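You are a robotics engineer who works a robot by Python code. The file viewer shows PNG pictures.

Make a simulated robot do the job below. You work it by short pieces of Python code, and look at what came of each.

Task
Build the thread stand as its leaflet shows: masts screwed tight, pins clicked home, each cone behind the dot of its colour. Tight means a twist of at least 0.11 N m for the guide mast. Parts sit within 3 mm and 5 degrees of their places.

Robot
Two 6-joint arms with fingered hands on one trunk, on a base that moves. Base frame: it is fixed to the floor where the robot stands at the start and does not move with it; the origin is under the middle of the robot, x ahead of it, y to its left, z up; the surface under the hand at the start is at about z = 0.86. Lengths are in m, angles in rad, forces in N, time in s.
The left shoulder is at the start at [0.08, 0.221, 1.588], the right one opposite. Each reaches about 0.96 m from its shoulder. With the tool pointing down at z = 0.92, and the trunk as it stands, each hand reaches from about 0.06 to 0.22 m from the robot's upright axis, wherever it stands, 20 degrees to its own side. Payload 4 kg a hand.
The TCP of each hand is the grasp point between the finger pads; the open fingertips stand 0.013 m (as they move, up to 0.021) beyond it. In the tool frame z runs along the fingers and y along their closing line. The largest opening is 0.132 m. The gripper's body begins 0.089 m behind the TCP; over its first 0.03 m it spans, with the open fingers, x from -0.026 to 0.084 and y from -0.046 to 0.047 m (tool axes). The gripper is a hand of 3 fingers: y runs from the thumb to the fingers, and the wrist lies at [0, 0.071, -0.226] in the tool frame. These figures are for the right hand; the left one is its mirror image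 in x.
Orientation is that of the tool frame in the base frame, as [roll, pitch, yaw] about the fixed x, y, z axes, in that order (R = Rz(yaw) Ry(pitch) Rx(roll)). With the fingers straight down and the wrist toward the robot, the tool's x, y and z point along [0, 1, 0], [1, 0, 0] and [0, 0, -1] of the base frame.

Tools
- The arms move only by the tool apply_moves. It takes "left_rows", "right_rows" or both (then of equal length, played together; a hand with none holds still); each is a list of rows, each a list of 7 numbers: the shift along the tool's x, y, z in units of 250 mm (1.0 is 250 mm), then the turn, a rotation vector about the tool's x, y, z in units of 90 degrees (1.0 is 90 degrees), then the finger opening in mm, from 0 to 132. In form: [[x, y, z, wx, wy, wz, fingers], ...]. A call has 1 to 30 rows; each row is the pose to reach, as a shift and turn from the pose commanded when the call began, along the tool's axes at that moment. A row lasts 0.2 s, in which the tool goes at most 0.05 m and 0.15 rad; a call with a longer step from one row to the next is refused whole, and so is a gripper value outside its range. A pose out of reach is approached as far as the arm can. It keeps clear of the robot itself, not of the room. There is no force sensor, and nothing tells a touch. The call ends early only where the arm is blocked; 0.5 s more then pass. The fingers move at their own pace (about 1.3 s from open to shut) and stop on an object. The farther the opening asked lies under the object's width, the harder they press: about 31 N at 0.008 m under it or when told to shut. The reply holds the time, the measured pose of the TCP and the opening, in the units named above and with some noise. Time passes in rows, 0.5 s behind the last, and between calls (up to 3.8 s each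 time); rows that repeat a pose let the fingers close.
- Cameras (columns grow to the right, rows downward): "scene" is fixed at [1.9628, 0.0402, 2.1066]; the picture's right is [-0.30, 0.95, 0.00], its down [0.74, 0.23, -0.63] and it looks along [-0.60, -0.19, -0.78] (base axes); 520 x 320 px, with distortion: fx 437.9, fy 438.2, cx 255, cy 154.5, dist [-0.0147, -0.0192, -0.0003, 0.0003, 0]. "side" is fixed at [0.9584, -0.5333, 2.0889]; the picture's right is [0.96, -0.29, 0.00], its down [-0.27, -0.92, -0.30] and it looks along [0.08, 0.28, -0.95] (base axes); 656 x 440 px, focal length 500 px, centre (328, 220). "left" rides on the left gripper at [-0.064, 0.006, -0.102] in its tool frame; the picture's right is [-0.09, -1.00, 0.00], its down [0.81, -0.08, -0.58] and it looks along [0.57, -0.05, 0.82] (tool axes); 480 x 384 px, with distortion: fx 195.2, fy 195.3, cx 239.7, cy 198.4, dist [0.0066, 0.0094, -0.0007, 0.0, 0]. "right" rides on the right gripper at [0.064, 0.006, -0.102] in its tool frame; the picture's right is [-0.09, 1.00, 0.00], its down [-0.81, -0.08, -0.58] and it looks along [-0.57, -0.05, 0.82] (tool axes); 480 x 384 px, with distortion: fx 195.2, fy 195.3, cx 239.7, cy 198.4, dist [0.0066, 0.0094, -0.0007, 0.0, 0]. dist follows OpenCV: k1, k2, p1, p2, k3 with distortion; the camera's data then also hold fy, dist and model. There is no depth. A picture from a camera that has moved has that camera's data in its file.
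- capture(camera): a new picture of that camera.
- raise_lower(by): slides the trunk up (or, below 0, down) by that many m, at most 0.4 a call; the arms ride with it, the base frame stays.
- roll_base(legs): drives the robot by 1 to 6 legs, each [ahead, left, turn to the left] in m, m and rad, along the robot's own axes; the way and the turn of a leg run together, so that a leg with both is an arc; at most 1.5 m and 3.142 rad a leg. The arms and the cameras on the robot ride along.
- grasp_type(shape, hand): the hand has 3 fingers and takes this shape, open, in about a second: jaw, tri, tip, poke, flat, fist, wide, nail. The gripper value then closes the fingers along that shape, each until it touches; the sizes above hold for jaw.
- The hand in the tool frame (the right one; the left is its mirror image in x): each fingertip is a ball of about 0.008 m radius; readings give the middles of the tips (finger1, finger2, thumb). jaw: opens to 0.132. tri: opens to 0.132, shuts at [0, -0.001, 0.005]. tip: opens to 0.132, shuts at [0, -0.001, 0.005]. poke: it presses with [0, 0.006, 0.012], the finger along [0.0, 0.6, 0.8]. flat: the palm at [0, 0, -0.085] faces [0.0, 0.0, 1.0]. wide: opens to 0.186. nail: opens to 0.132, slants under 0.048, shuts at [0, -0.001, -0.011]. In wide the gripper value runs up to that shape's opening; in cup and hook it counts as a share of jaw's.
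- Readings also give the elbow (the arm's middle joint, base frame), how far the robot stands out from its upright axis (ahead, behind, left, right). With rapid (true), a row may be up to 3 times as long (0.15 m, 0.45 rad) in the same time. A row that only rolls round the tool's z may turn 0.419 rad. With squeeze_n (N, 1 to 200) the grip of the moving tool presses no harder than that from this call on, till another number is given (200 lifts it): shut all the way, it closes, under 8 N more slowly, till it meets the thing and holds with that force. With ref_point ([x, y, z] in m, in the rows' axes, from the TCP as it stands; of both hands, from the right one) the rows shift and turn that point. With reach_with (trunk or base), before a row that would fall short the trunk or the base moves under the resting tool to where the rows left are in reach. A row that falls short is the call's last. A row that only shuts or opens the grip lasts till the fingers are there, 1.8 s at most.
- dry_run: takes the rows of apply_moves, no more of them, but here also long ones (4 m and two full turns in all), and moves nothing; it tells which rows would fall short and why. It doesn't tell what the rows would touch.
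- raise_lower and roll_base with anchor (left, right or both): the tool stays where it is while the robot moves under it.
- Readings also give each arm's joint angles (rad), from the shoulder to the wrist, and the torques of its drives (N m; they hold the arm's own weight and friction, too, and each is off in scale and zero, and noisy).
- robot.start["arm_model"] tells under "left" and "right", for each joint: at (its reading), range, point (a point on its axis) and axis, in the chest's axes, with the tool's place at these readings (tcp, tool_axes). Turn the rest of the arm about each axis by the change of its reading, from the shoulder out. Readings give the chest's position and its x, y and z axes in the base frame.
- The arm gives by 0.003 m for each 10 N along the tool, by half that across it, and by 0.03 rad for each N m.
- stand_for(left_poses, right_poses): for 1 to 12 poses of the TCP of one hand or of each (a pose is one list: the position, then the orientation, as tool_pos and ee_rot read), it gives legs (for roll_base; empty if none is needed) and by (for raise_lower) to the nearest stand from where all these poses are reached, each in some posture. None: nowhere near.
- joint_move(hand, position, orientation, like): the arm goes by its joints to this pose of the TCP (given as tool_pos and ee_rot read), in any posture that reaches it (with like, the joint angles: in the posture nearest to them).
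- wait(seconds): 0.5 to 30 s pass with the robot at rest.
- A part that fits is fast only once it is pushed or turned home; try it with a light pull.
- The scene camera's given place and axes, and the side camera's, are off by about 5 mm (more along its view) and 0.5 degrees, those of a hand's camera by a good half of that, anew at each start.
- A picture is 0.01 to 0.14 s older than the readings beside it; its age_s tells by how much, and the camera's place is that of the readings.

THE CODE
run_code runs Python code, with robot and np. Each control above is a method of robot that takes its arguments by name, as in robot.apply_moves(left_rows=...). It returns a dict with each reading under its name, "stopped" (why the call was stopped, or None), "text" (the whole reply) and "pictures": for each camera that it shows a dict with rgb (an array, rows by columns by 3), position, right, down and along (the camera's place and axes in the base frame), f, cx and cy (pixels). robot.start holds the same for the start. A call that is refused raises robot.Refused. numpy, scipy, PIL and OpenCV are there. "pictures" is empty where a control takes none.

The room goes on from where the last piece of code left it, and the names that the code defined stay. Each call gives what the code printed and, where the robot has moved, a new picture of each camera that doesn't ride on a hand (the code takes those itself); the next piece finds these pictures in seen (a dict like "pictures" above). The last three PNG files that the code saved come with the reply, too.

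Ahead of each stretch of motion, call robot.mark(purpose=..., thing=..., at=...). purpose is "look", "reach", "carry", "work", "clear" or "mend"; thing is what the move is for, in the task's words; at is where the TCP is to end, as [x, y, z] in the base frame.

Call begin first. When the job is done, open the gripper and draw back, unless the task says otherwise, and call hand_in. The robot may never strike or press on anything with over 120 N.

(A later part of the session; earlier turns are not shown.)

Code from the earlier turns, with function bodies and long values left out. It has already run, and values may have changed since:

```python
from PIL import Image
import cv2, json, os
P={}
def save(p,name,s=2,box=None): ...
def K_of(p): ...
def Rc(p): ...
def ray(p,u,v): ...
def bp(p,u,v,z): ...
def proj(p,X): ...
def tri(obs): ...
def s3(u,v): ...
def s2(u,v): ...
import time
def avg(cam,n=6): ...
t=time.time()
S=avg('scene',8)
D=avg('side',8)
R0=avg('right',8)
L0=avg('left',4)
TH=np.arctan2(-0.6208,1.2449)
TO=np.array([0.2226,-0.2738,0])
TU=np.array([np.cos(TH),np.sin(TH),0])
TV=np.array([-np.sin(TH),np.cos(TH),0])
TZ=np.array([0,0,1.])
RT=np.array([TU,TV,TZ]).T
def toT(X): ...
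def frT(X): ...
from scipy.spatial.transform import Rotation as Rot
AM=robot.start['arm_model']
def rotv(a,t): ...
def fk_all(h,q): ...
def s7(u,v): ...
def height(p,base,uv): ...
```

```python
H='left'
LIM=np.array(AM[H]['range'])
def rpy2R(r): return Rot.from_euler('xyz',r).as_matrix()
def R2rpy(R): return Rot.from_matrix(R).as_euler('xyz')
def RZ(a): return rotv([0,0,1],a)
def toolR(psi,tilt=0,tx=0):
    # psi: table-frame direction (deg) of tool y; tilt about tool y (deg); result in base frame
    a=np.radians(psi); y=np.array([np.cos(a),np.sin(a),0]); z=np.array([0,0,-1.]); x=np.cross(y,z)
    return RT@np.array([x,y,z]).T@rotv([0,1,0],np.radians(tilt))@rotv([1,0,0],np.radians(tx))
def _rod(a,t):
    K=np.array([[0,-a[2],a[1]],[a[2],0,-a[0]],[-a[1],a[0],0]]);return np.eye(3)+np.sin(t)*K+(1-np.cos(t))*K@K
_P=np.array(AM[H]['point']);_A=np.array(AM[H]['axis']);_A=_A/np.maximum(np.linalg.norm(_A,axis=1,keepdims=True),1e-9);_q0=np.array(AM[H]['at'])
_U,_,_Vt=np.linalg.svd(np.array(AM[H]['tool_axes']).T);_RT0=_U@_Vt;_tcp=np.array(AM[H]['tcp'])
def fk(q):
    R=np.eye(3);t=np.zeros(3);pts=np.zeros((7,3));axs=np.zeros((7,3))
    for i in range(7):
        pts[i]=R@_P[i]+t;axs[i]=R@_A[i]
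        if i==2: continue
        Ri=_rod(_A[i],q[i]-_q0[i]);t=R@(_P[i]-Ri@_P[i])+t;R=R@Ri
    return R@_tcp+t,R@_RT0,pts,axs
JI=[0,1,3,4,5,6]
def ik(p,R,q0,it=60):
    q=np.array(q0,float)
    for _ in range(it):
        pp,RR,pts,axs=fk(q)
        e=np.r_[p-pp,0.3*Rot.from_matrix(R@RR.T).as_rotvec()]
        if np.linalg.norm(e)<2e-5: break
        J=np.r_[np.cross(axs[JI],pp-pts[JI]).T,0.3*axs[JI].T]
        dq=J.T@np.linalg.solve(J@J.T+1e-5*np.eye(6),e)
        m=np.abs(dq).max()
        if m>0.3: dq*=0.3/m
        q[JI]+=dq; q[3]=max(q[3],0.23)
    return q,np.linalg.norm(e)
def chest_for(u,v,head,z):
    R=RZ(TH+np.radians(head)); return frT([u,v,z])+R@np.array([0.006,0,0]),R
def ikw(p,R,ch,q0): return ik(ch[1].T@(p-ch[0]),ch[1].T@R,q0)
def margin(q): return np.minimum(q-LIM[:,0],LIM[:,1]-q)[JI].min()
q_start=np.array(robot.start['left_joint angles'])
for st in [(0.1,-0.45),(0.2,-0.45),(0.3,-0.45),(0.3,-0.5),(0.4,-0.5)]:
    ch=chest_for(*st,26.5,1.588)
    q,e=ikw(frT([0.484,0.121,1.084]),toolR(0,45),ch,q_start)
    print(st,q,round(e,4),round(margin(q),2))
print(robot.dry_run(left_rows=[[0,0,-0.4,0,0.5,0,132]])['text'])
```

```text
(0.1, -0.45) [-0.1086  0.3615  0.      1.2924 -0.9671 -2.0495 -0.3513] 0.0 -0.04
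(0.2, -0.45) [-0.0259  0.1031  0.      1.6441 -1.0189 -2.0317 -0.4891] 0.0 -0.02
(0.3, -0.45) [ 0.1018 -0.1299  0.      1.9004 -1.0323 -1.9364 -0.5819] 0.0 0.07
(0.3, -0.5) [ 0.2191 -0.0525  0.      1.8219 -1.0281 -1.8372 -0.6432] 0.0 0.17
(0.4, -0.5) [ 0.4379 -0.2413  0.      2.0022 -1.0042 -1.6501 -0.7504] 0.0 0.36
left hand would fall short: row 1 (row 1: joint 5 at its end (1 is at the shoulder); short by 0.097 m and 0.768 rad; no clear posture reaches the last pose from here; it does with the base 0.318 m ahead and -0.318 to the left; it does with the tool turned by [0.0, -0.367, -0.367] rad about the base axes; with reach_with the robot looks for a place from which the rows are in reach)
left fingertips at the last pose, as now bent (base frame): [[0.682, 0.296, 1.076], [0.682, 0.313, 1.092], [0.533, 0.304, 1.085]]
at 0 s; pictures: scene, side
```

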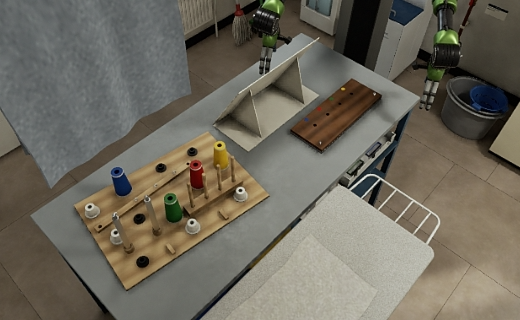

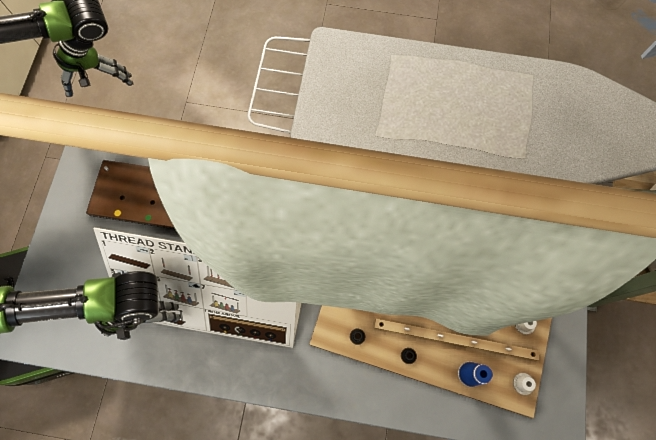

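```python
from scipy.spatial.transform import Slerp
from scipy.ndimage import gaussian_filter1d
ST=dict(robot.start); LOG=[]
def upd(r):
    global ST
    ST=r; LOG.append({k:v for k,v in r.items() if k not in('pictures','text')})
    if r.get('stopped'): print('STOPPED:',r['stopped'])
    return r
def cur(): return np.array(ST['left_tool_pos']),rpy2R(ST['left_ee_rot'])
def chest(): 
    U,_,Vt=np.linalg.svd(np.array(ST['chest axes']).T); return np.array(ST['chest position']),U@Vt
def stand():
    x,y,h=ST['robot x, y, heading']; t=toT([x,y,0]); return t[0],t[1],np.degrees(h-TH)
def psi_of(R):
    y=RT.T@R[:,1]; return np.degrees(np.arctan2(y[1],y[0]))
def show():
    p,R=cur(); print('t',ST['clock'],'TCP(T)',toT(p),'psi %.1f'%psi_of(R),'z(T)',RT.T@R[:,2],'grip',ST['left_grip_width'],'stand',np.round(stand(),3),'chest z',ST['chest position'][2]); print('  q',ST['left_joint angles'],'tau',ST['left_joint torques'])
def plan(wps,start=None,g0=None,v=0.045,w=0.135,blend=0.02,vend=None):
    # wps: list of (p,R,grip mm); returns list of poses, one a row, corners rounded, eased at both ends
    p0,R0=start or cur()
    if g0 is None: g0=GRIP
    pts=[(p0,R0,g0)]+list(wps); Ps=[];Rv=[];G=[]
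    for (pa,Ra,ga),(pb,Rb,gb) in zip(pts[:-1],pts[1:]):
        rv=Rot.from_matrix(Ra.T@Rb).as_rotvec()
        n=max(2,int(np.ceil(max(np.linalg.norm(pb-pa)/0.001,np.linalg.norm(rv)/0.003))))
        for s in np.arange(n)/n:
            Ps.append(pa+(pb-pa)*s);Rv.append(Ra@Rot.from_rotvec(rv*s).as_matrix());G.append(ga+(gb-ga)*s)
    Ps.append(pts[-1][0]);Rv.append(pts[-1][1]);G.append(pts[-1][2])
    Ps=np.array(Ps);G=np.array(G);Q=Rot.from_matrix(np.array(Rv)).as_quat()
    for i in range(1,len(Q)):
        if Q[i]@Q[i-1]<0:Q[i]*=-1
    if blend>0 and len(wps)>1:
        sg=blend*500;k=min(int(4*sg)+1,len(Ps)-1)
        def sm(X):
            Xe=np.r_[2*X[0]-X[k:0:-1],X,2*X[-1]-X[-2:-k-2:-1]];return gaussian_filter1d(Xe,sg,axis=0,mode='nearest')[k:k+len(X)]
        e0,e1=Ps[-1].copy(),Q[-1].copy();Ps=sm(Ps);Q=sm(Q);Ps[-1]=e0;Q[-1]=e1
    RR=Rot.from_quat(Q)
    d=np.maximum(np.linalg.norm(np.diff(Ps,axis=0),axis=1)/v,(RR[:-1].inv()*RR[1:]).magnitude()/w)+1e-9
    s=np.r_[0,np.cumsum(d)];L=s[-1]
    n=max(1,int(np.ceil(L+1.0)))
    prof=np.ones(n)
    if n>=3: prof[0]=0.55;prof[-1]=0.45
    c=np.cumsum(prof)/prof.sum()*L
    sl=Slerp(s,RR);out=[]
    for x in np.minimum(c,L):
        out.append((np.array([np.interp(x,s,Ps[:,j]) for j in range(3)]),sl(x).as_matrix(),float(np.interp(x,s,G))))
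    return out
def rows_of(poses,start=None):
    p0,R0=start or cur()
    return [[*map(float,R0.T@(p-p0)/0.25),*map(float,Rot.from_matrix(R0.T@R).as_rotvec()/(np.pi/2)),float(np.clip(g,0,132))] for p,R,g in poses]
def ikpath(poses,ch=None,q=None):
    ch=ch or chest(); q=np.array(ST['left_joint angles']) if q is None else q; Qs=[];E=[]
    for p,R,g in poses:
        q,e=ikw(p,R,ch,q);Qs.append(q);E.append(e)
    return np.array(Qs),np.array(E)
def run(poses,**kw):
    global GRIP
    st=cur()
    for i in range(0,len(poses),30):
        ch=poses[i:i+30]
        r=upd(robot.apply_moves(left_rows=rows_of(ch,st),**kw)); GRIP=ch[-1][2]; st=ch[-1][:2]
        if r['stopped'] or 'short' in r['text']: print(r['text']); break
    return r
def legs_to(pts):
    u,v,h=stand();L=[]
    for (u2,v2,h2) in pts:
        a=np.radians(h);d=np.array([u2-u,v2-v]);dh=np.radians(h2-h)
        loc=np.array([np.cos(a)*d[0]+np.sin(a)*d[1],-np.sin(a)*d[0]+np.cos(a)*d[1]])
        L.append([float(loc[0]),float(loc[1]),float(dh)]);u,v,h=u2,v2,h2
    return L
GRIP=132
u0,v0,h0=stand()
pl=frT([0.484-0.4+u0,0.121+0.5+v0,1.084])
ps=plan([(pl,toolR(0,45),132)])
Qs,E=ikpath(ps);print(len(ps),E.max());print(Qs[:,5]);print(Qs[-1])
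print(robot.dry_run(left_rows=rows_of(ps))['text'])
```

```text
9 2.3598780411894558e-06
[-2.078  -2.1701 -2.1938 -2.1713 -2.1105 -2.0157 -1.8887 -1.7284 -1.6446]
[ 0.4454 -0.2397  0.      2.0048 -1.0016 -1.6446 -0.755 ]
left hand would fall short: row 1, 2, 3, 4, 5, 6, 7, 8, 9 (row 1: joint 5 at its end (1 is at the shoulder); short by 0.021 m and 0.052 rad; another posture of the arm reaches the last pose; with reach_with the robot looks for a place from which the rows are in reach)
left fingertips at the last pose, as now bent (base frame): [[0.411, 0.482, 1.073], [0.419, 0.497, 1.09], [0.281, 0.555, 1.082]]
at 0 s; pictures: scene, side
```

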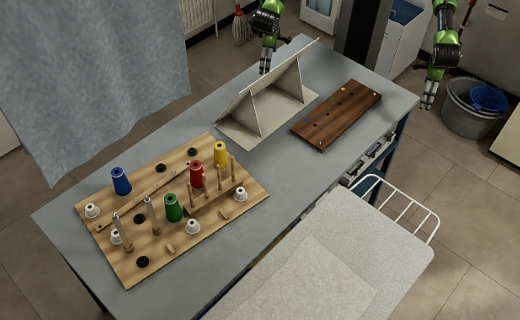

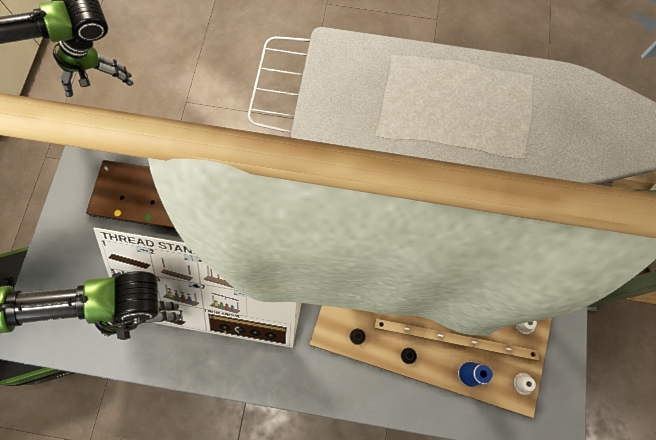

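```python
def jwps(q1,n=8,g=None,q0=None):
    ch=chest();q0=np.array(ST['left_joint angles']) if q0 is None else q0;out=[]
    for s in np.arange(1,n+1)/n:
        p,R,_,_=fk(q0+(q1-q0)*s);out.append((ch[0]+ch[1]@p,ch[1]@R,GRIP if g is None else g))
    return out
ps=plan(jwps(Qs[-1]))
Q2,E=ikpath(ps);print(len(ps),Q2[:,5],[round(p[0][2],3) for p in ps])
d=robot.dry_run(left_rows=rows_of(ps));print(d['text'])
if 'would fall short' not in d['text']:
    robot.mark(purpose='look',thing='leaflet',at=list(map(float,frT([0.484,0.121,1.084]))))
    r=run(ps);show()
    L=legs_to([(-0.40,-0.40,h0)]);print(L)
    r=upd(robot.roll_base(legs=L));print(r['text']);show()
    A1=robot.capture(camera='left')['pictures']['left'];save(A1,'left.png',2)
    A1r=robot.capture(camera='right')['pictures']['right'];save(A1r,'right.png',2)
```

```text
10 [-1.9756 -1.9443 -1.8957 -1.8487 -1.8053 -1.7655 -1.728  -1.6925 -1.6632 -1.6446] [np.float64(0.977), np.float64(0.964), np.float64(0.959), np.float64(0.964), np.float64(0.977), np.float64(0.995), np.float64(1.018), np.float64(1.043), np.float64(1.071), np.float64(1.084)]
every row is in reach
left fingertips at the last pose, as now bent (base frame): [[0.411, 0.482, 1.073], [0.419, 0.497, 1.09], [0.281, 0.555, 1.082]]
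t 3.4 TCP(T) [-0.243   0.7669  1.0836] psi -0.1 z(T) [ 0.004   0.7054 -0.7088] grip 0.1317 stand [-0.325  0.145 26.504] chest z 1.5882
  q [0.457, -0.255, 0.0, 2.023, -0.997, -1.635, -0.763] tau [2.69, 4.56, -0.6, 6.76, -0.95, 0.58, 0.08]
[[-0.31076623519026014, -0.4543546697659009, 0.0]]
clock: 6.7
left_tool_pos: [0.0416, 0.0707, 1.0842]
left_ee_rot: [3.139, -0.782, 1.105]
left_grip_width: 0.1317
left_shape: jaw
left_fingertips: [[-0.012, 0.0737, 0.0058], [0.0115, 0.074, 0.006], [-0.0002, -0.0745, 0.0038]]
left_joint angles: [0.456, -0.251, 0.0, 2.021, -0.997, -1.635, -0.763]
left_joint torques: [1.98, 4.32, -0.67, 6.77, -0.84, 0.6, 0.04]
left_elbow: [-0.2801, -0.2537, 1.2145]
right_tool_pos: [0.2968, -0.7604, 0.9851]
right_ee_rot: [-3.139, 0.002, 1.567]
right_grip_width: 0.1321
right_shape: jaw
right_fingertips: [[0.012, 0.0744, 0.0046], [-0.0118, 0.0741, 0.0056], [0.0001, -0.0754, 0.0039]]
right_joint angles: [0.148, 0.73, 0.0, 0.595, -0.106, -2.014, -0.161]
right_joint torques: [0.6, 20.17, -0.4, 5.94, -0.21, -0.69, -0.07]
right_elbow: [0.0454, -0.7139, 1.3327]
trunk travel left (down, up): [-0.84, 0.0]
robot x, y, heading: [-0.3095, -0.449, -0.005]
stands out: [0.737, 0.29, 0.573, 0.353]
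chest position: [-0.3046, -0.448, 1.5882]
chest axes: [[1.0, -0.005, -0.0035], [0.005, 1.0, -0.0016], [0.0035, 0.0016, 1.0]]
t 6.7 TCP(T) [-0.3157  0.2275  1.0842] psi -0.3 z(T) [ 0.0049  0.7047 -0.7095] grip 0.1317 stand [-0.398 -0.394 26.218] chest z 1.5882
  q [0.456, -0.251, 0.0, 2.021, -0.997, -1.635, -0.763] tau [1.98, 4.32, -0.67, 6.77, -0.84, 0.6, 0.04]
at 7 s; pictures: scene, side, left.png, right.png
```

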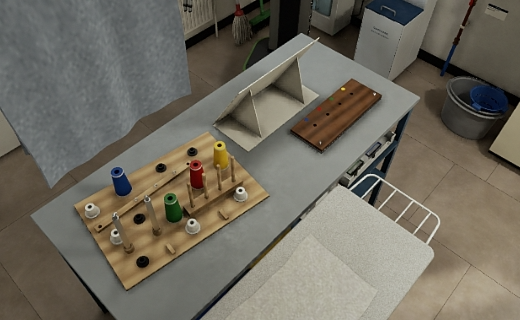

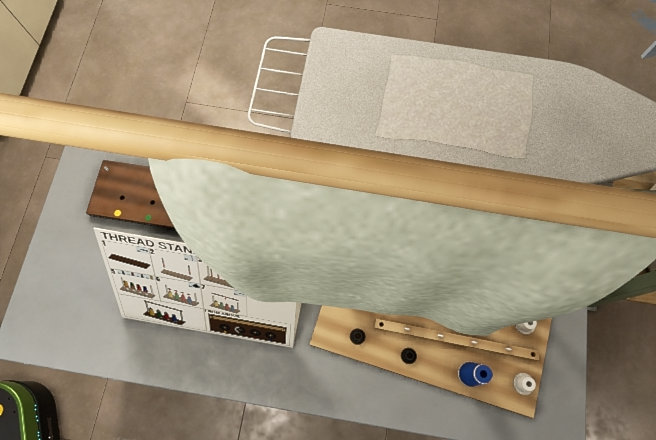

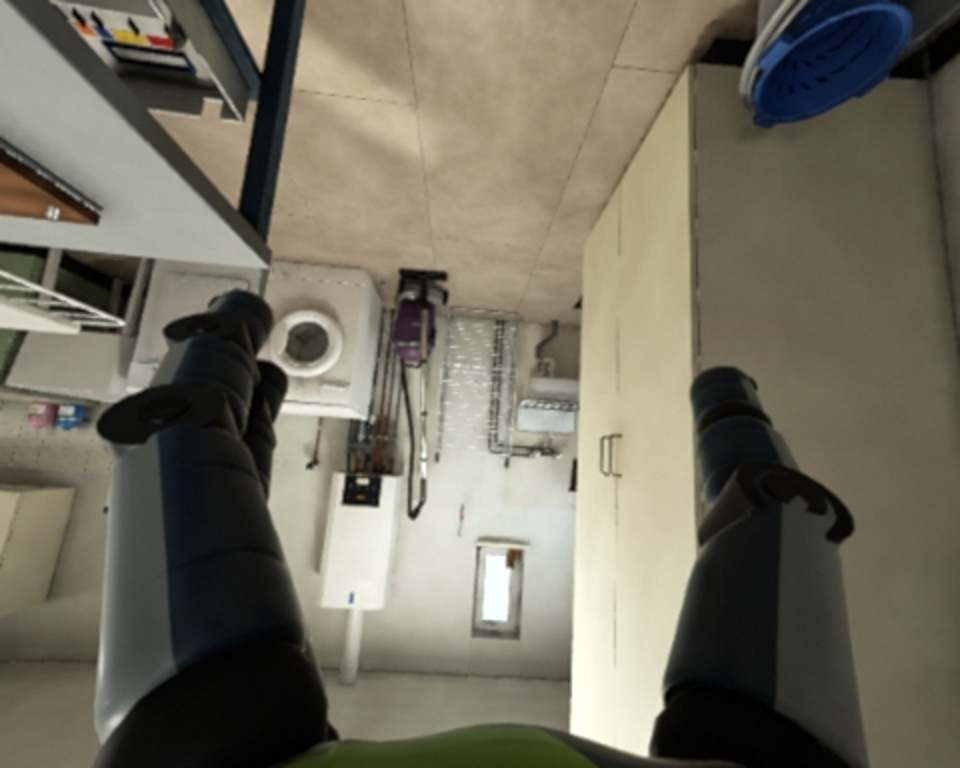

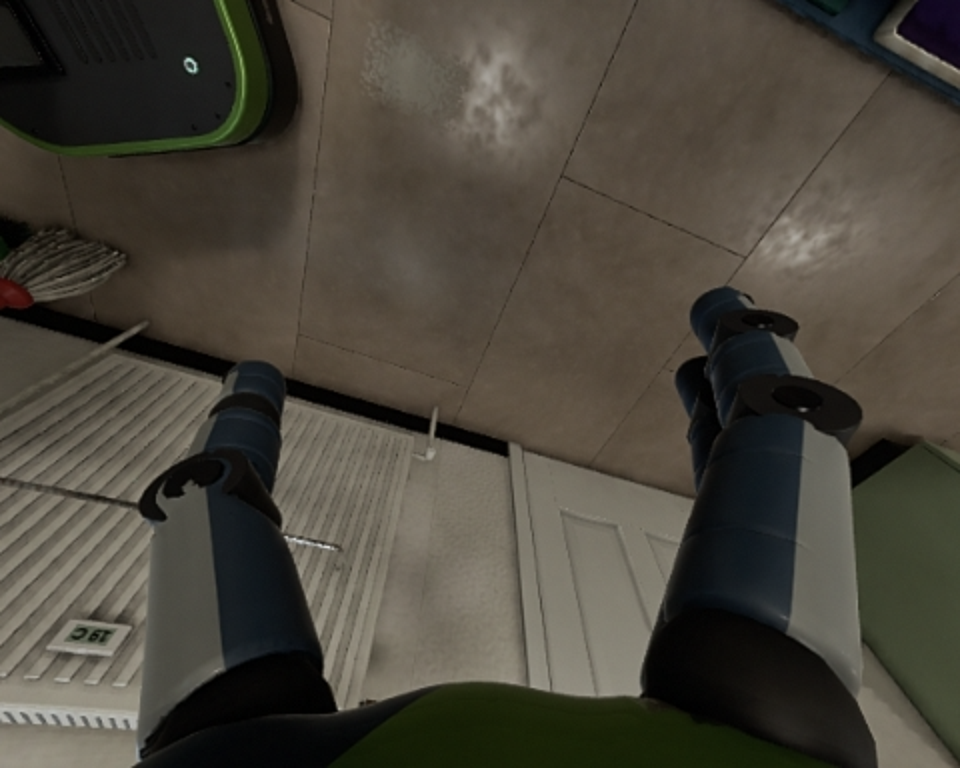

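```python
x,y,hd=ST['robot x, y, heading']
for z in (0.2,0.25,0.3):
    print(z,[np.round((RZ(-hd)@(bp(A1r,*s2(u,v),z)-[x,y,0]))[:2],3).tolist() for u,v in [(0,122),(60,153),(150,152),(225,142),(262,115),(268,70),(245,0)]])
    print('   ',[np.round((RZ(-hd)@(bp(seen['side'],u,v,z)-[x,y,0]))[:2],3).tolist() for u,v in [(0,382),(22,383),(35,398),(40,438)]])
for z in (0.1,0.2): print('shelf',z,[toT(bp(A1r,*s2(u,v),z)) for u,v in [(775,0),(960,108)]])
L=legs_to([(0.4,-0.5,26.5)]);print(L)
r=upd(robot.roll_base(legs=L));show()
A2=robot.capture(camera='left')['pictures']['left']
Image.fromarray(A2['rgb'][::-1,::-1]).resize((1440,1152),Image.LANCZOS).save('left.png')
```

```text
0.2 [[-0.254, -0.182], [-0.186, -0.231], [-0.019, -0.24], [0.129, -0.236], [0.216, -0.202], [0.253, -0.143], [0.253, -0.06]]
    [[0.131, 0.232], [0.207, 0.206], [0.246, 0.142], [0.247, 0.004]]
0.25 [[-0.205, -0.185], [-0.141, -0.232], [0.016, -0.241], [0.156, -0.236], [0.238, -0.204], [0.273, -0.149], [0.273, -0.071]]
    [[0.161, 0.224], [0.235, 0.198], [0.273, 0.136], [0.274, 0.002]]
0.3 [[-0.156, -0.189], [-0.096, -0.233], [0.052, -0.241], [0.184, -0.237], [0.261, -0.207], [0.294, -0.154], [0.293, -0.081]]
    [[0.191, 0.215], [0.263, 0.191], [0.3, 0.13], [0.301, -0.0]]
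shelf 0.1 [array([ 0.6888, -0.0044,  0.1   ]), array([ 1.143 , -0.0041,  0.1   ])]
shelf 0.2 [array([ 0.6455, -0.0385,  0.2   ]), array([ 1.0537, -0.0382,  0.2   ])]
[[0.6691736598532262, -0.44741608664104615, 0.004925530954238408]]
t 11.7 TCP(T) [0.4831 0.1227 1.0834] psi -0.3 z(T) [ 0.0046  0.7068 -0.7074] grip 0.1317 stand [ 0.403 -0.496 25.817] chest z 1.5871
  q [0.457, -0.253, 0.0, 2.021, -0.997, -1.635, -0.763] tau [2.62, 4.85, -0.33, 7.31, -0.93, 0.57, 0.06]
at 12 s; pictures: scene, side, left.png
```

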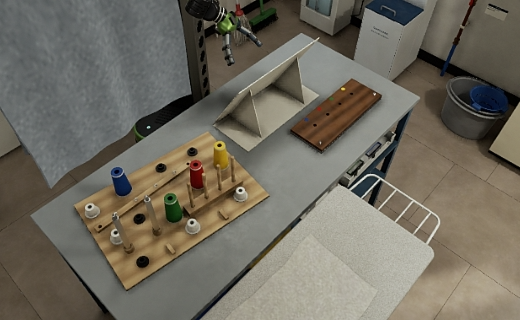

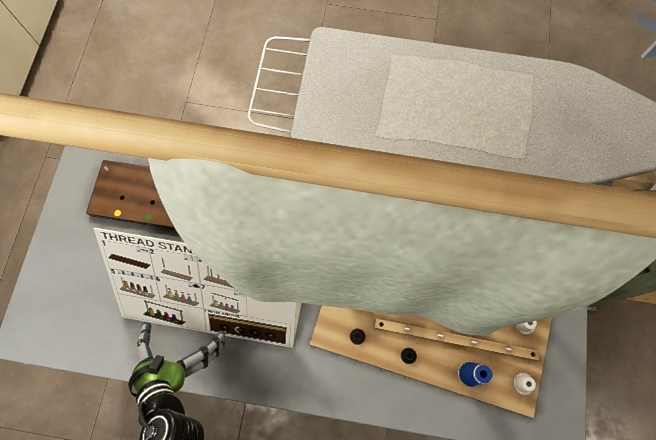

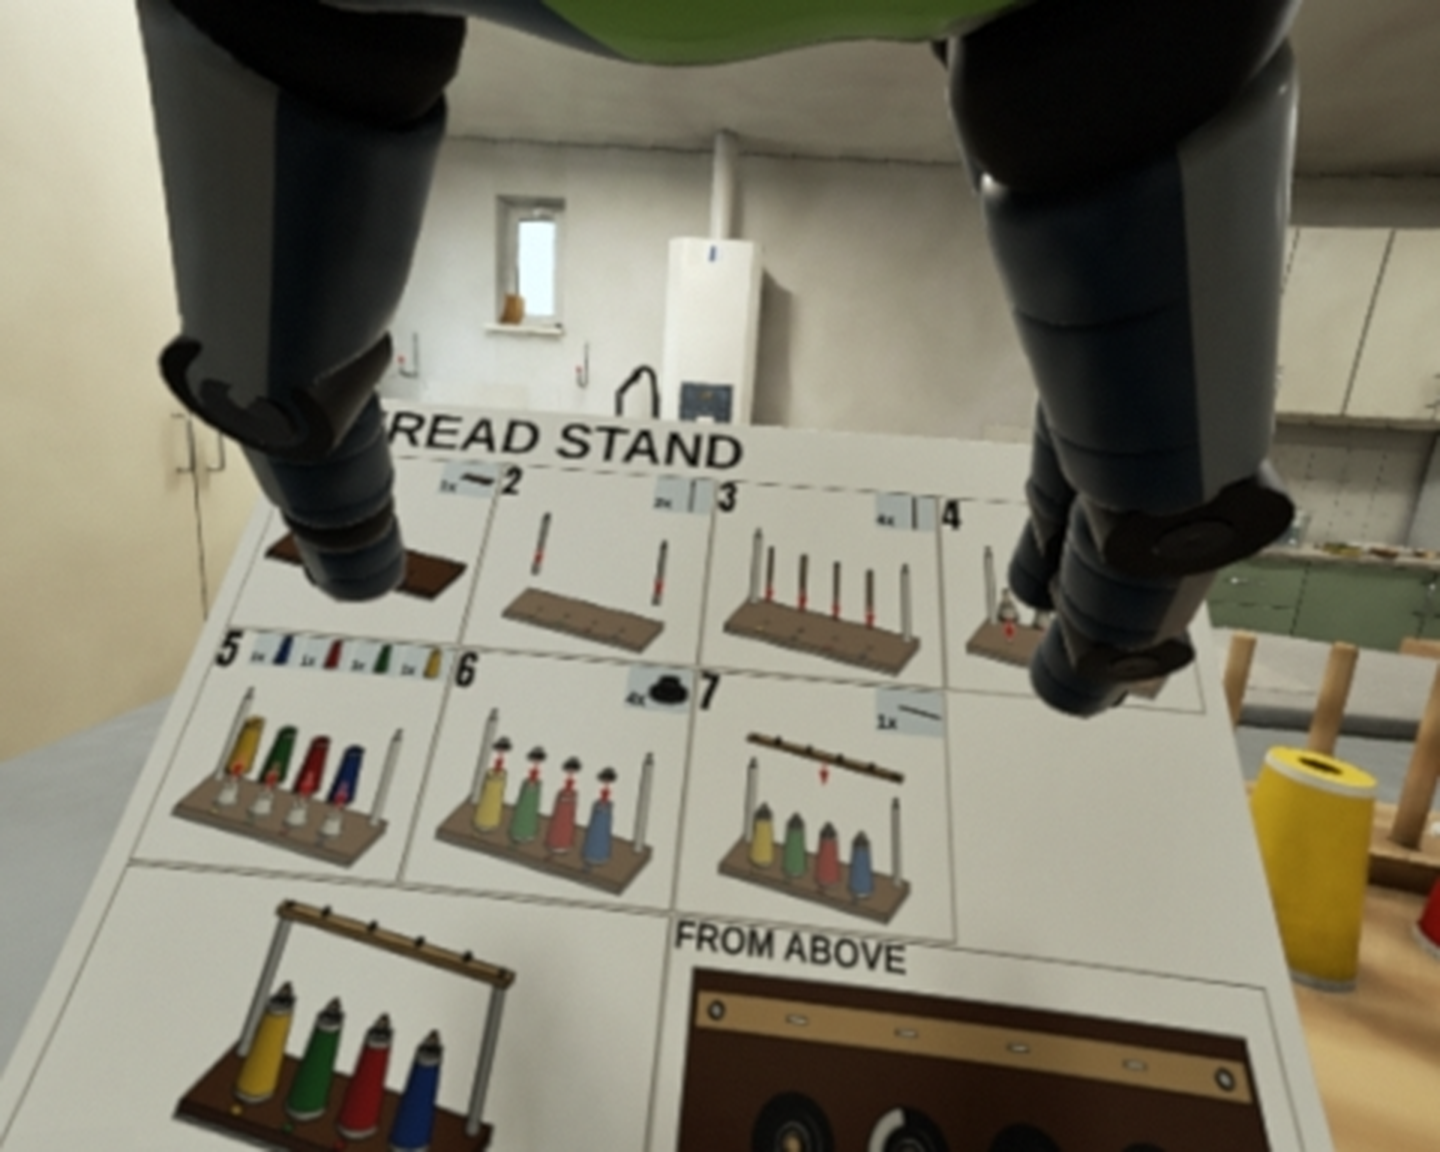

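```python
def sweep(P,ch,psis,q0):
    out=[];q=q0
    for ps_ in psis:
        q,e=ikw(frT(P),toolR(ps_),ch,q);out.append((ps_,q.copy(),e))
    return out
def wrapq(q): return q
def seed(P,psi,ch):
    best=None
    for q5 in (-1.2,0,1.2):
        for q7 in (-2,0,2):
            loc=ch[1].T@(frT(P)-ch[0]);a=np.arctan2(loc[1]-0.221,loc[0]-0.074)
            q,e=ikw(frT(P),toolR(psi),ch,np.array([a,0.8,0,0.8,q5,-1.3,q7]))
            q[4]=(q[4]+np.pi)%(2*np.pi)-np.pi;q[6]=(q[6]+np.pi)%(2*np.pi)-np.pi
            if q[5]<0 and (best is None or e<best[1]-1e-6): best=(q,e)
            if best and best[1]<1e-4: return best
    return best
for P in ([0.139,0.498,1.06],[0.497,0.505,1.06]):
  for du in (0.0,):
    for zc in (1.588,1.54,1.5,1.46,1.4):
        hd=8;ax=np.array([P[0]-0.05+du,-0.305]);ch=chest_for(*ax,hd,zc)
        q,e=seed(P,260,ch);o=sweep(P,ch,np.arange(260,-91,-10),q)
        print(P[0],zc,''.join('#' if e<1e-3 and margin(q)>0.02 else ('r' if e>1e-3 else str(JI[np.argmin(np.minimum(q-LIM[:,0],LIM[:,1]-q)[JI])]+1)) for _,q,e in o),'q4min',min(q[3] for _,q,e in o).round(2),'q6',min(q[5] for _,q,e in o).round(2))
save(A2['rgb'][::-1,::-1],'left.png',6,(140,140,420,320))
```

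```text
0.139 1.588 ############66666666666############7 q4min 0.54 q6 -2.11
0.139 1.54 ##########666666666666666##########7 q4min 0.78 q6 -2.3
0.139 1.5 #########66666666666666666#########7 q4min 0.9 q6 -2.42
0.139 1.46 #########66666666666666666#########7 q4min 0.99 q6 -2.52
0.139 1.4 7#######6666666666666666666#######77 q4min 1.08 q6 -2.66
0.497 1.588 #############666666666#############7 q4min 0.4 q6 -2.05
0.497 1.54 ###########6666666666666###########7 q4min 0.71 q6 -2.27
0.497 1.5 ##########666666666666666##########7 q4min 0.84 q6 -2.39
0.497 1.46 #########66666666666666666#########7 q4min 0.94 q6 -2.5
0.497 1.4 7#######6666666666666666666#######77 q4min 1.04 q6 -2.64
at 12 s; pictures: left.png
```

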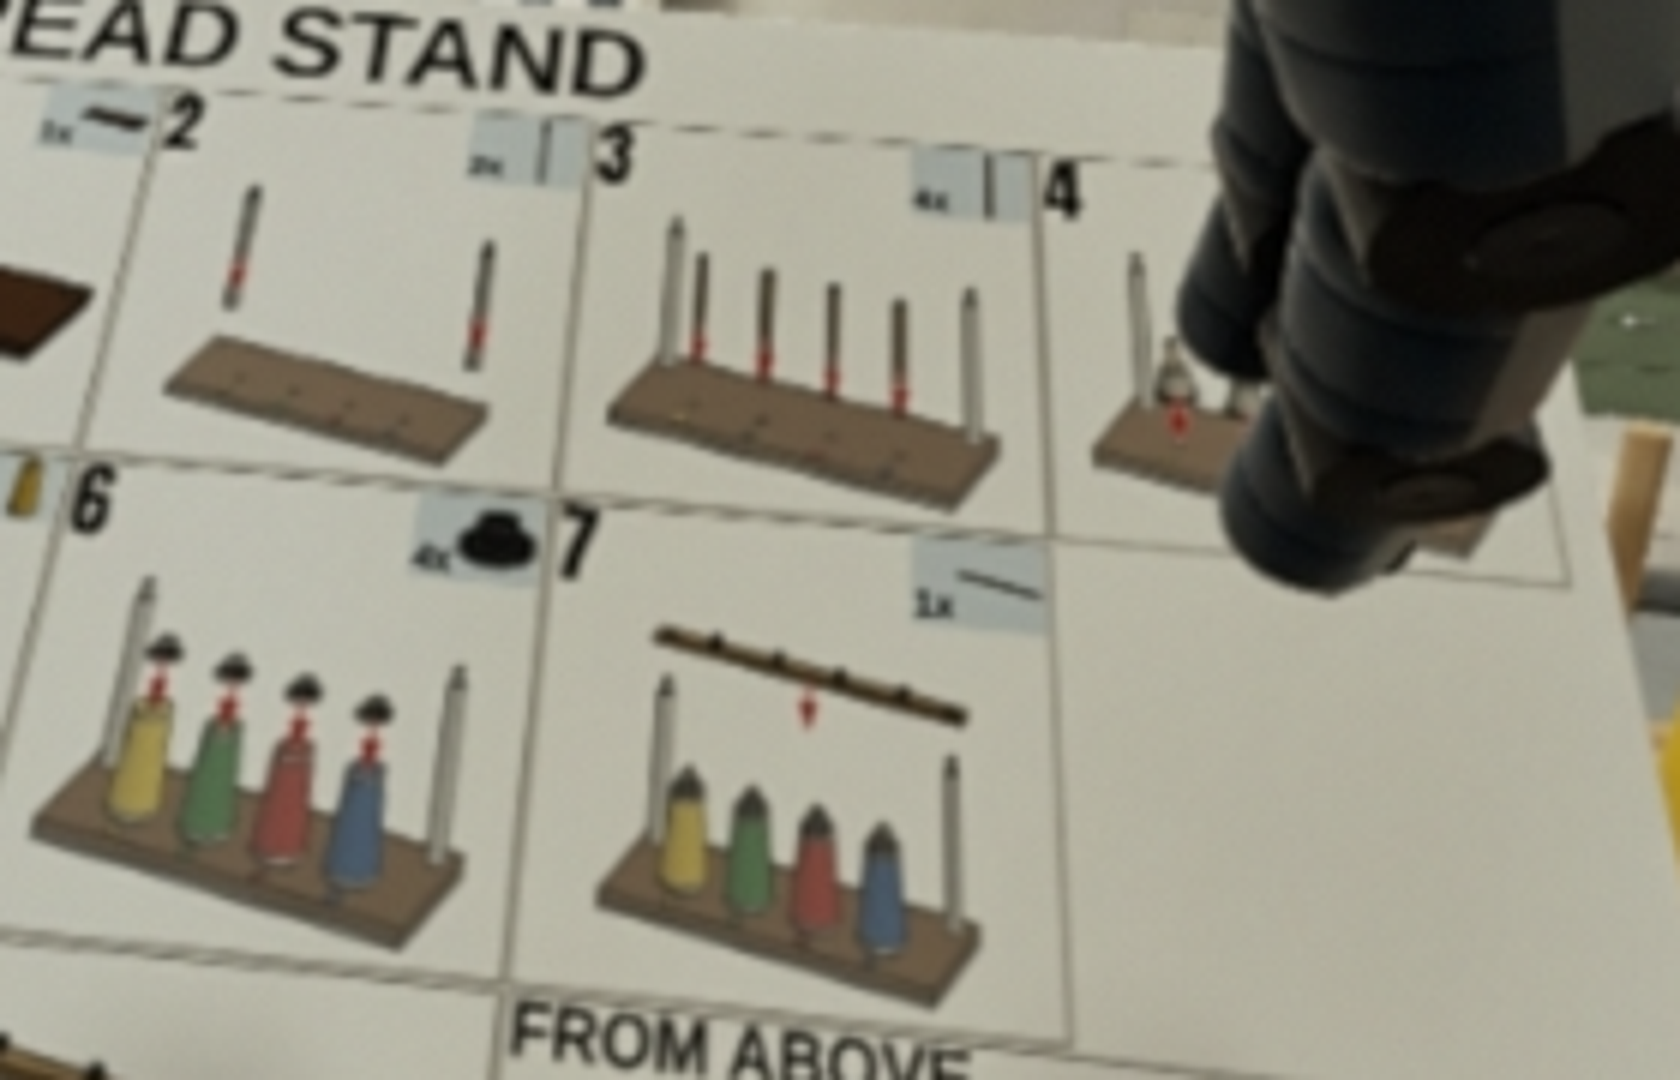

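```python
for zt_ in (1.045,1.03,1.02):
  for vv in (-0.27,-0.285,-0.295,-0.305,-0.315):
        P=[0.497,0.505,zt_];hd=8;ch=chest_for(P[0]-0.05,vv,hd,1.587)
        q,e=seed(P,250,ch);o=sweep(P,ch,np.arange(250,-81,-10),q)
        print(zt_,vv,''.join('#' if e<1e-3 and margin(q)>0.02 else ('r' if e>1e-3 else str(JI[np.argmin(np.minimum(q-LIM[:,0],LIM[:,1]-q)[JI])]+1)) for _,q,e in o),'q4min',min(q[3] for _,q,e in o).round(2),'q6',min(q[5] for _,q,e in o).round(2))
for _,q,e in o[::3]: print(_,q)
save(seen['scene'],'a.png',8,(100,190,180,280))
```

```text
1.045 -0.27 ###########66666666666############ q4min 0.78 q6 -2.2
1.045 -0.285 ###########66666666666############ q4min 0.62 q6 -2.13
1.045 -0.295 ############666666666############# q4min 0.47 q6 -2.06
1.045 -0.305 ###############rrr################ q4min 0.23 q6 -2.0
1.045 -0.315 #############rrrrrrr############## q4min 0.23 q6 -2.01
1.03 -0.27 ###########66666666666############ q4min 0.7 q6 -2.14
1.03 -0.285 ############666666666############# q4min 0.51 q6 -2.05
1.03 -0.295 ################r################# q4min 0.23 q6 -1.97
1.03 -0.305 #############rrrrrrr############## q4min 0.23 q6 -1.99
1.03 -0.315 ############rrrrrrrrr############# q4min 0.23 q6 -1.97
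1.02 -0.27 ############666666666############# q4min 0.64 q6 -2.1
1.02 -0.285 ##############66#66############### q4min 0.41 q6 -1.99
1.02 -0.295 ##############rrrrr############### q4min 0.23 q6 -1.98
1.02 -0.305 ############rrrrrrrrr############# q4min 0.23 q6 -1.94
1.02 -0.315 ###########rrrrrrrrrrr############ q4min 0.23 q6 -1.88
250 [ 1.4772  0.3971  0.      1.2528  0.2928 -1.0116  2.6714]
220 [ 1.5302  0.4708  0.      1.1383  0.5943 -1.2317  2.0757]
190 [ 1.551   0.5954  0.      0.9324  0.6951 -1.5028  1.5851]
160 [ 1.5388  0.7692  0.      0.6209  0.6185 -1.7122  1.1019]
130 [ 1.5015  1.0706  0.      0.23    0.3874 -1.7015  0.5628]
100 [ 1.4495  1.116   0.      0.23    0.0976 -1.7793  0.1426]
70 [ 1.3944  1.141   0.      0.23   -0.1999 -1.7153 -0.2701]
40 [ 1.3459  0.9567  0.      0.2542 -0.4803 -1.7271 -0.7352]
10 [ 1.3159  0.7048  0.      0.7379 -0.6701 -1.6563 -1.2661]
-20 [ 1.3141  0.5491  0.      1.009  -0.6896 -1.4134 -1.7423]
-50 [ 1.3464  0.44    0.      1.1857 -0.5244 -1.1457 -2.2583]
-80 [ 1.4074  0.3861  0.      1.269  -0.1572 -0.9728 -2.9023]
at 12 s; pictures: a.png
```

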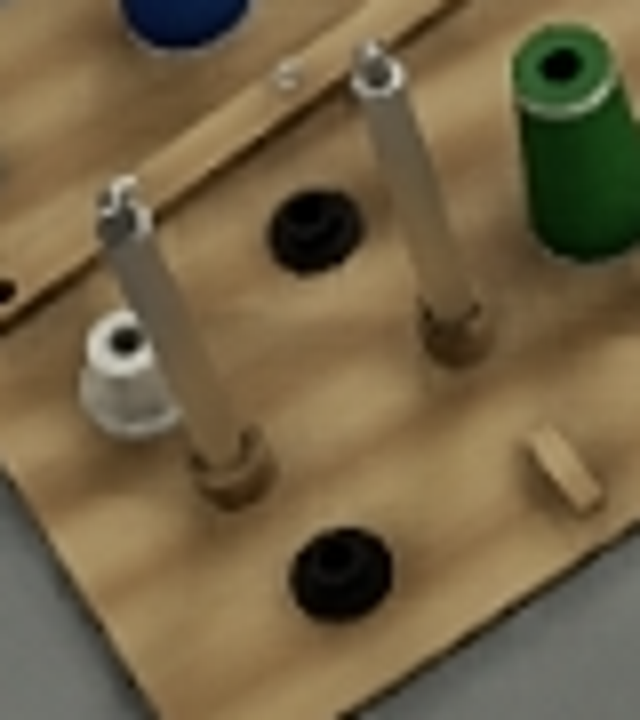

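```python
def legs_to(pts):
    u,v,h=stand();L=[]
    for (u2,v2,h2) in pts:
        a=np.radians(h);d=np.array([u2-u,v2-v]);dh=np.radians(h2-h)
        loc=np.array([np.cos(a)*d[0]+np.sin(a)*d[1],-np.sin(a)*d[0]+np.cos(a)*d[1]])
        if abs(dh)>1e-4:
            V=np.array([[np.sin(dh),-(1-np.cos(dh))],[1-np.cos(dh),np.sin(dh)]])/dh;loc=np.linalg.solve(V,loc)
        L.append([float(loc[0]),float(loc[1]),float(dh)]);u,v,h=u2,v2,h2
    return L
PICS={}
def snap(name,s=3,out='left.png',box=None):
    r=robot.capture(camera='left');p=dict(r['pictures']['left']);p['st']={k:v for k,v in r.items() if k not in('pictures','text')}
    if 'left_tool_pos' not in p['st']: p['st']={k:v for k,v in ST.items() if k not in('pictures','text')}
    PICS[name]=p
    if out: save(p,out,s,box)
    return p
PICS['A2']=dict(A2,st=LOG[-1])
robot.mark(purpose='reach',thing='guide mast',at=list(map(float,frT([1.14,0.358,1.045]))))
r=upd(robot.roll_base(legs=legs_to([(0.83,-0.385,8)])));show()
p=snap('A3');print(p['st'].keys())
pp,RR=cur();print((p['position']-pp)@RR,RR.T@Rc(p))
```

```text
t 15.5 TCP(T) [1.1005 0.19   1.0847] psi -17.7 z(T) [ 0.2143  0.6728 -0.7081] grip 0.1317 stand [ 0.839 -0.38   8.743] chest z 1.5878
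  q [0.457, -0.253, 0.0, 2.021, -0.997, -1.635, -0.763] tau [2.47, 4.19, -0.41, 7.13, -0.85, 0.59, 0.04]
dict_keys(['stopped', 'clock', 'left_tool_pos', 'left_ee_rot', 'left_grip_width', 'left_shape', 'left_fingertips', 'left_joint angles', 'left_joint torques', 'left_elbow', 'right_tool_pos', 'right_ee_rot', 'right_grip_width', 'right_shape', 'right_fingertips', 'right_joint angles', 'right_joint torques', 'right_elbow', 'trunk travel left (down, up)', 'robot x, y, heading', 'stands out', 'chest position', 'chest axes'])
[-0.0652  0.0044 -0.1017] [[-0.0926  0.8146  0.5726]
 [-0.9957 -0.0759 -0.053 ]
 [ 0.0002 -0.575   0.8182]]
at 16 s; pictures: scene, side, left.png
```

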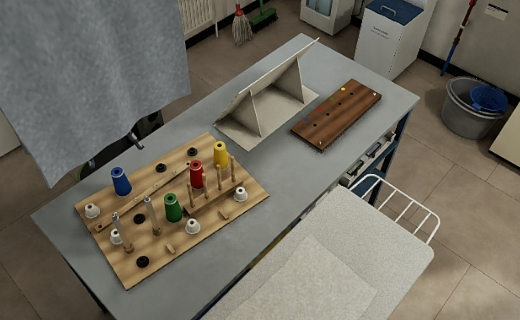

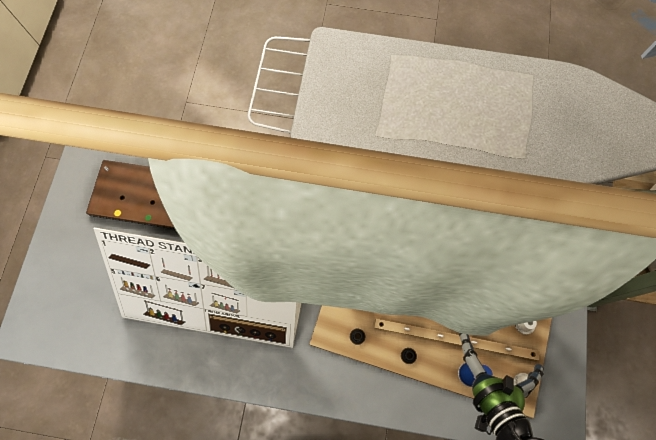

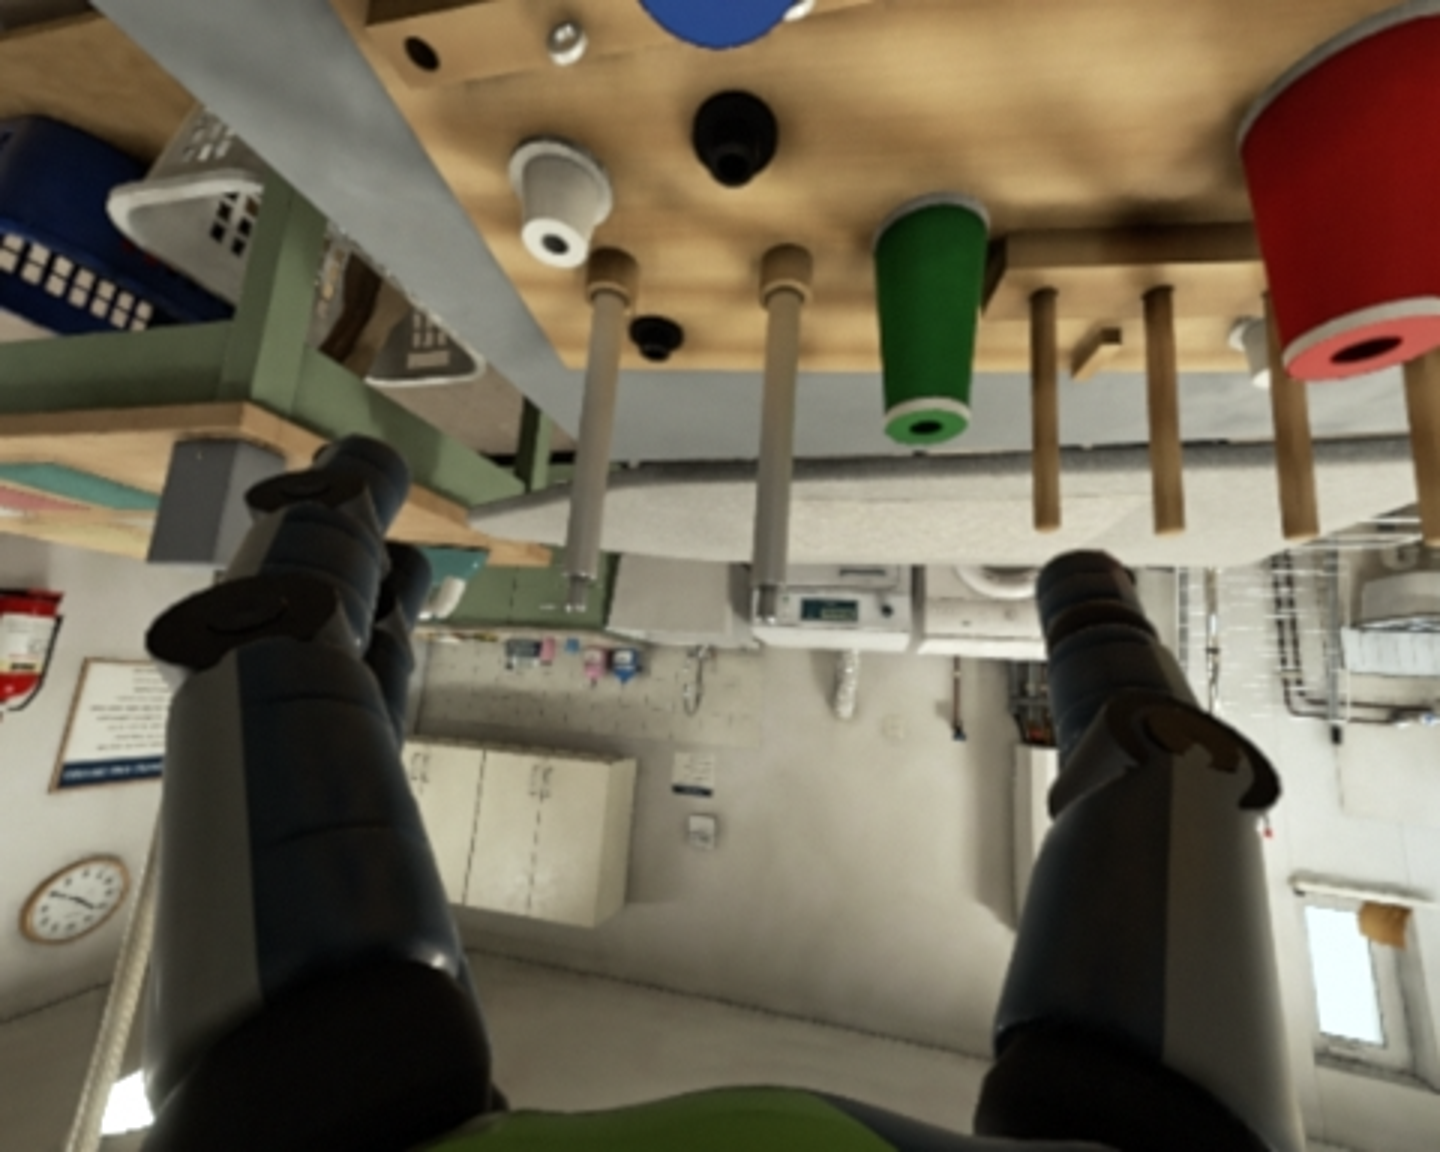

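```python
for k in ['left_tool_pos','left_ee_rot','chest position','robot x, y, heading','left_joint angles']: print(k,ST[k],p['st'][k])
for i in range(3):
    r=robot.capture(camera='left');print(r['clock'],r['left_tool_pos'],r['left_ee_rot'],r['pictures']['left']['position'],r['robot x, y, heading'])
def camtool(p):
    s=p['st'];R=rpy2R(s['left_ee_rot']);return (p['position']-np.array(s['left_tool_pos']))@R,R.T@Rc(p)
print(camtool(p));print(camtool(PICS['A2']))
for s in LOG:
    pp,RR,_,_=fk(np.array(s['left_joint angles']));C=np.array(s['chest axes']).T
    print(s['clock'],np.array(s['left_tool_pos'])-(np.array(s['chest position'])+C@pp),Rot.from_matrix(rpy2R(s['left_ee_rot'])@(C@RR).T).as_rotvec())
print('m1',tri([(p,*s3(765,612)),(S,*s7(570,532))]),'m2',tri([(p,*s3(575,606)),(S,*s7(348,655))]))
print(toT(tri([(p,*s3(765,612)),(S,*s7(570,532))])[0]),toT(tri([(p,*s3(575,606)),(S,*s7(348,655))])[0]))
save(p,'left.png',8,(170,70,300,220))
rr=robot.capture(camera='right')['pictures']['right'];save(rr,'right.png',1.5)
```

```text
left_tool_pos [1.2922, -0.5949, 1.0847] [1.2922, -0.5949, 1.0847]
left_ee_rot [-3.141, -0.784, 0.799] [-3.141, -0.784, 0.799]
chest position [0.8057, -0.9872, 1.5878] [0.8057, -0.9872, 1.5878]
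robot x, y, heading [0.8037, -0.9887, -0.31] [0.8037, -0.9887, -0.31]
left_joint angles [0.457, -0.253, 0.0, 2.021, -0.997, -1.635, -0.763] [0.457, -0.253, 0.0, 2.021, -0.997, -1.635, -0.763]
Traceback (most recent call last):
  File "code12", line 4, in <module>
    r=robot.capture(camera='left');print(r['clock'],r['left_tool_pos'],r['left_ee_rot'],r['pictures']['left']['position'],r['robot x, y, heading'])
                                         ~^^^^^^^^^
KeyError: 'clock'
at 16 s; pictures: none, as the robot has not moved
```

```python
for i in range(2):
    r=robot.capture(camera='left');print(list(r.keys()),r['pictures']['left']['position'],r['pictures']['left']['age_s'],np.abs(r['pictures']['left']['rgb'].astype(int)-p['rgb']).mean())
def camtool(p):
    s=p['st'];R=rpy2R(s['left_ee_rot']);return (p['position']-np.array(s['left_tool_pos']))@R,R.T@Rc(p)
print(camtool(p));print(camtool(PICS['A2']));print(camtool(dict(L0,st=robot.start)));print(camtool(dict(A1,st=LOG[1])))
for s in [robot.start]+LOG:
    pp,RR,_,_=fk(np.array(s['left_joint angles']));C=np.array(s['chest axes']).T
    print(s['clock'],np.array(s['left_tool_pos'])-(np.array(s['chest position'])+C@pp),Rot.from_matrix(rpy2R(s['left_ee_rot'])@(C@RR).T).as_rotvec())
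for ob in ([(p,*s3(765,612)),(S,*s7(570,532))],[(p,*s3(575,606)),(S,*s7(348,655))],[(p,*s3(925,428)),(S,*s7(736,546))],[(p,*s3(553,243)),(S,*s7(354,788))],[(p,*s3(421,52)),(S,*s7(245,745))],[(p,*s3(1366,349)),(S,*s7(913,310))]):
    X,e=tri(ob);print(toT(X),e)
save(p,'left.png',8,(170,70,300,220))
rr=robot.capture(camera='right')['pictures']['right'];save(rr,'right.png',1.5)
```

```text
['stopped', 'text', 'taken', 'pictures'] [ 1.2131 -0.6826  1.1107] 0.04 8.11537181712963
['stopped', 'text', 'taken', 'pictures'] [ 1.2131 -0.6826  1.1107] 0.04 4.718484157986111
(array([-0.0652,  0.0044, -0.1017]), array([[-0.0926,  0.8146,  0.5726],
       [-0.9957, -0.0759, -0.053 ],
       [ 0.0002, -0.575 ,  0.8182]]))
(array([-0.0639,  0.0059, -0.1005]), array([[-0.0926,  0.8142,  0.5731],
       [-0.9957, -0.0752, -0.054 ],
       [-0.0009, -0.5758,  0.8176]]))
(array([-0.0638,  0.0051, -0.1015]), array([[-0.0927,  0.815 ,  0.572 ],
       [-0.9957, -0.0761, -0.0529],
       [ 0.0004, -0.5744,  0.8186]]))
(array([-0.0659,  0.0066, -0.1004]), array([[-0.0911,  0.8143,  0.5733],
       [-0.9958, -0.0748, -0.0519],
       [ 0.0006, -0.5756,  0.8177]]))
0.0 [ 0.0055  0.0013 -0.0022] [0.0008 0.0037 0.0006]
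3.4 [ 0.0038  0.0009 -0.0027] [-0.0018  0.0019 -0.001 ]
6.7 [ 0.0031  0.0001 -0.0015] [-0.0014  0.0043  0.0025]
11.7 [ 0.0034 -0.0007 -0.0017] [0.0005 0.0024 0.0012]
15.5 [ 0.005  -0.0012 -0.0009] [0.0017 0.0035 0.001 ]
[1.1248 0.353  1.0661] [array([-4.6, -0.9]), array([ 2.1, -1.3])]
[1.2223 0.3422 1.0691] [array([-5.2,  0.3]), array([ 2.9, -0.5])]
[1.0526 0.3489 0.9757] [array([-5.3, -1.2]), array([ 1.8, -1.7])]
[1.2279 0.2882 0.9036] [array([-7.7, -0.7]), array([ 3.5, -0.6])]
[1.2468 0.2201 0.8798] [array([-10.7,  -2. ]), array([ 3.5, -0.2])]
[0.9153 0.3052 0.978 ] [array([-6.5, -1.1]), array([ 0.6, -1.4])]
at 16 s; pictures: left.png, right.png
```

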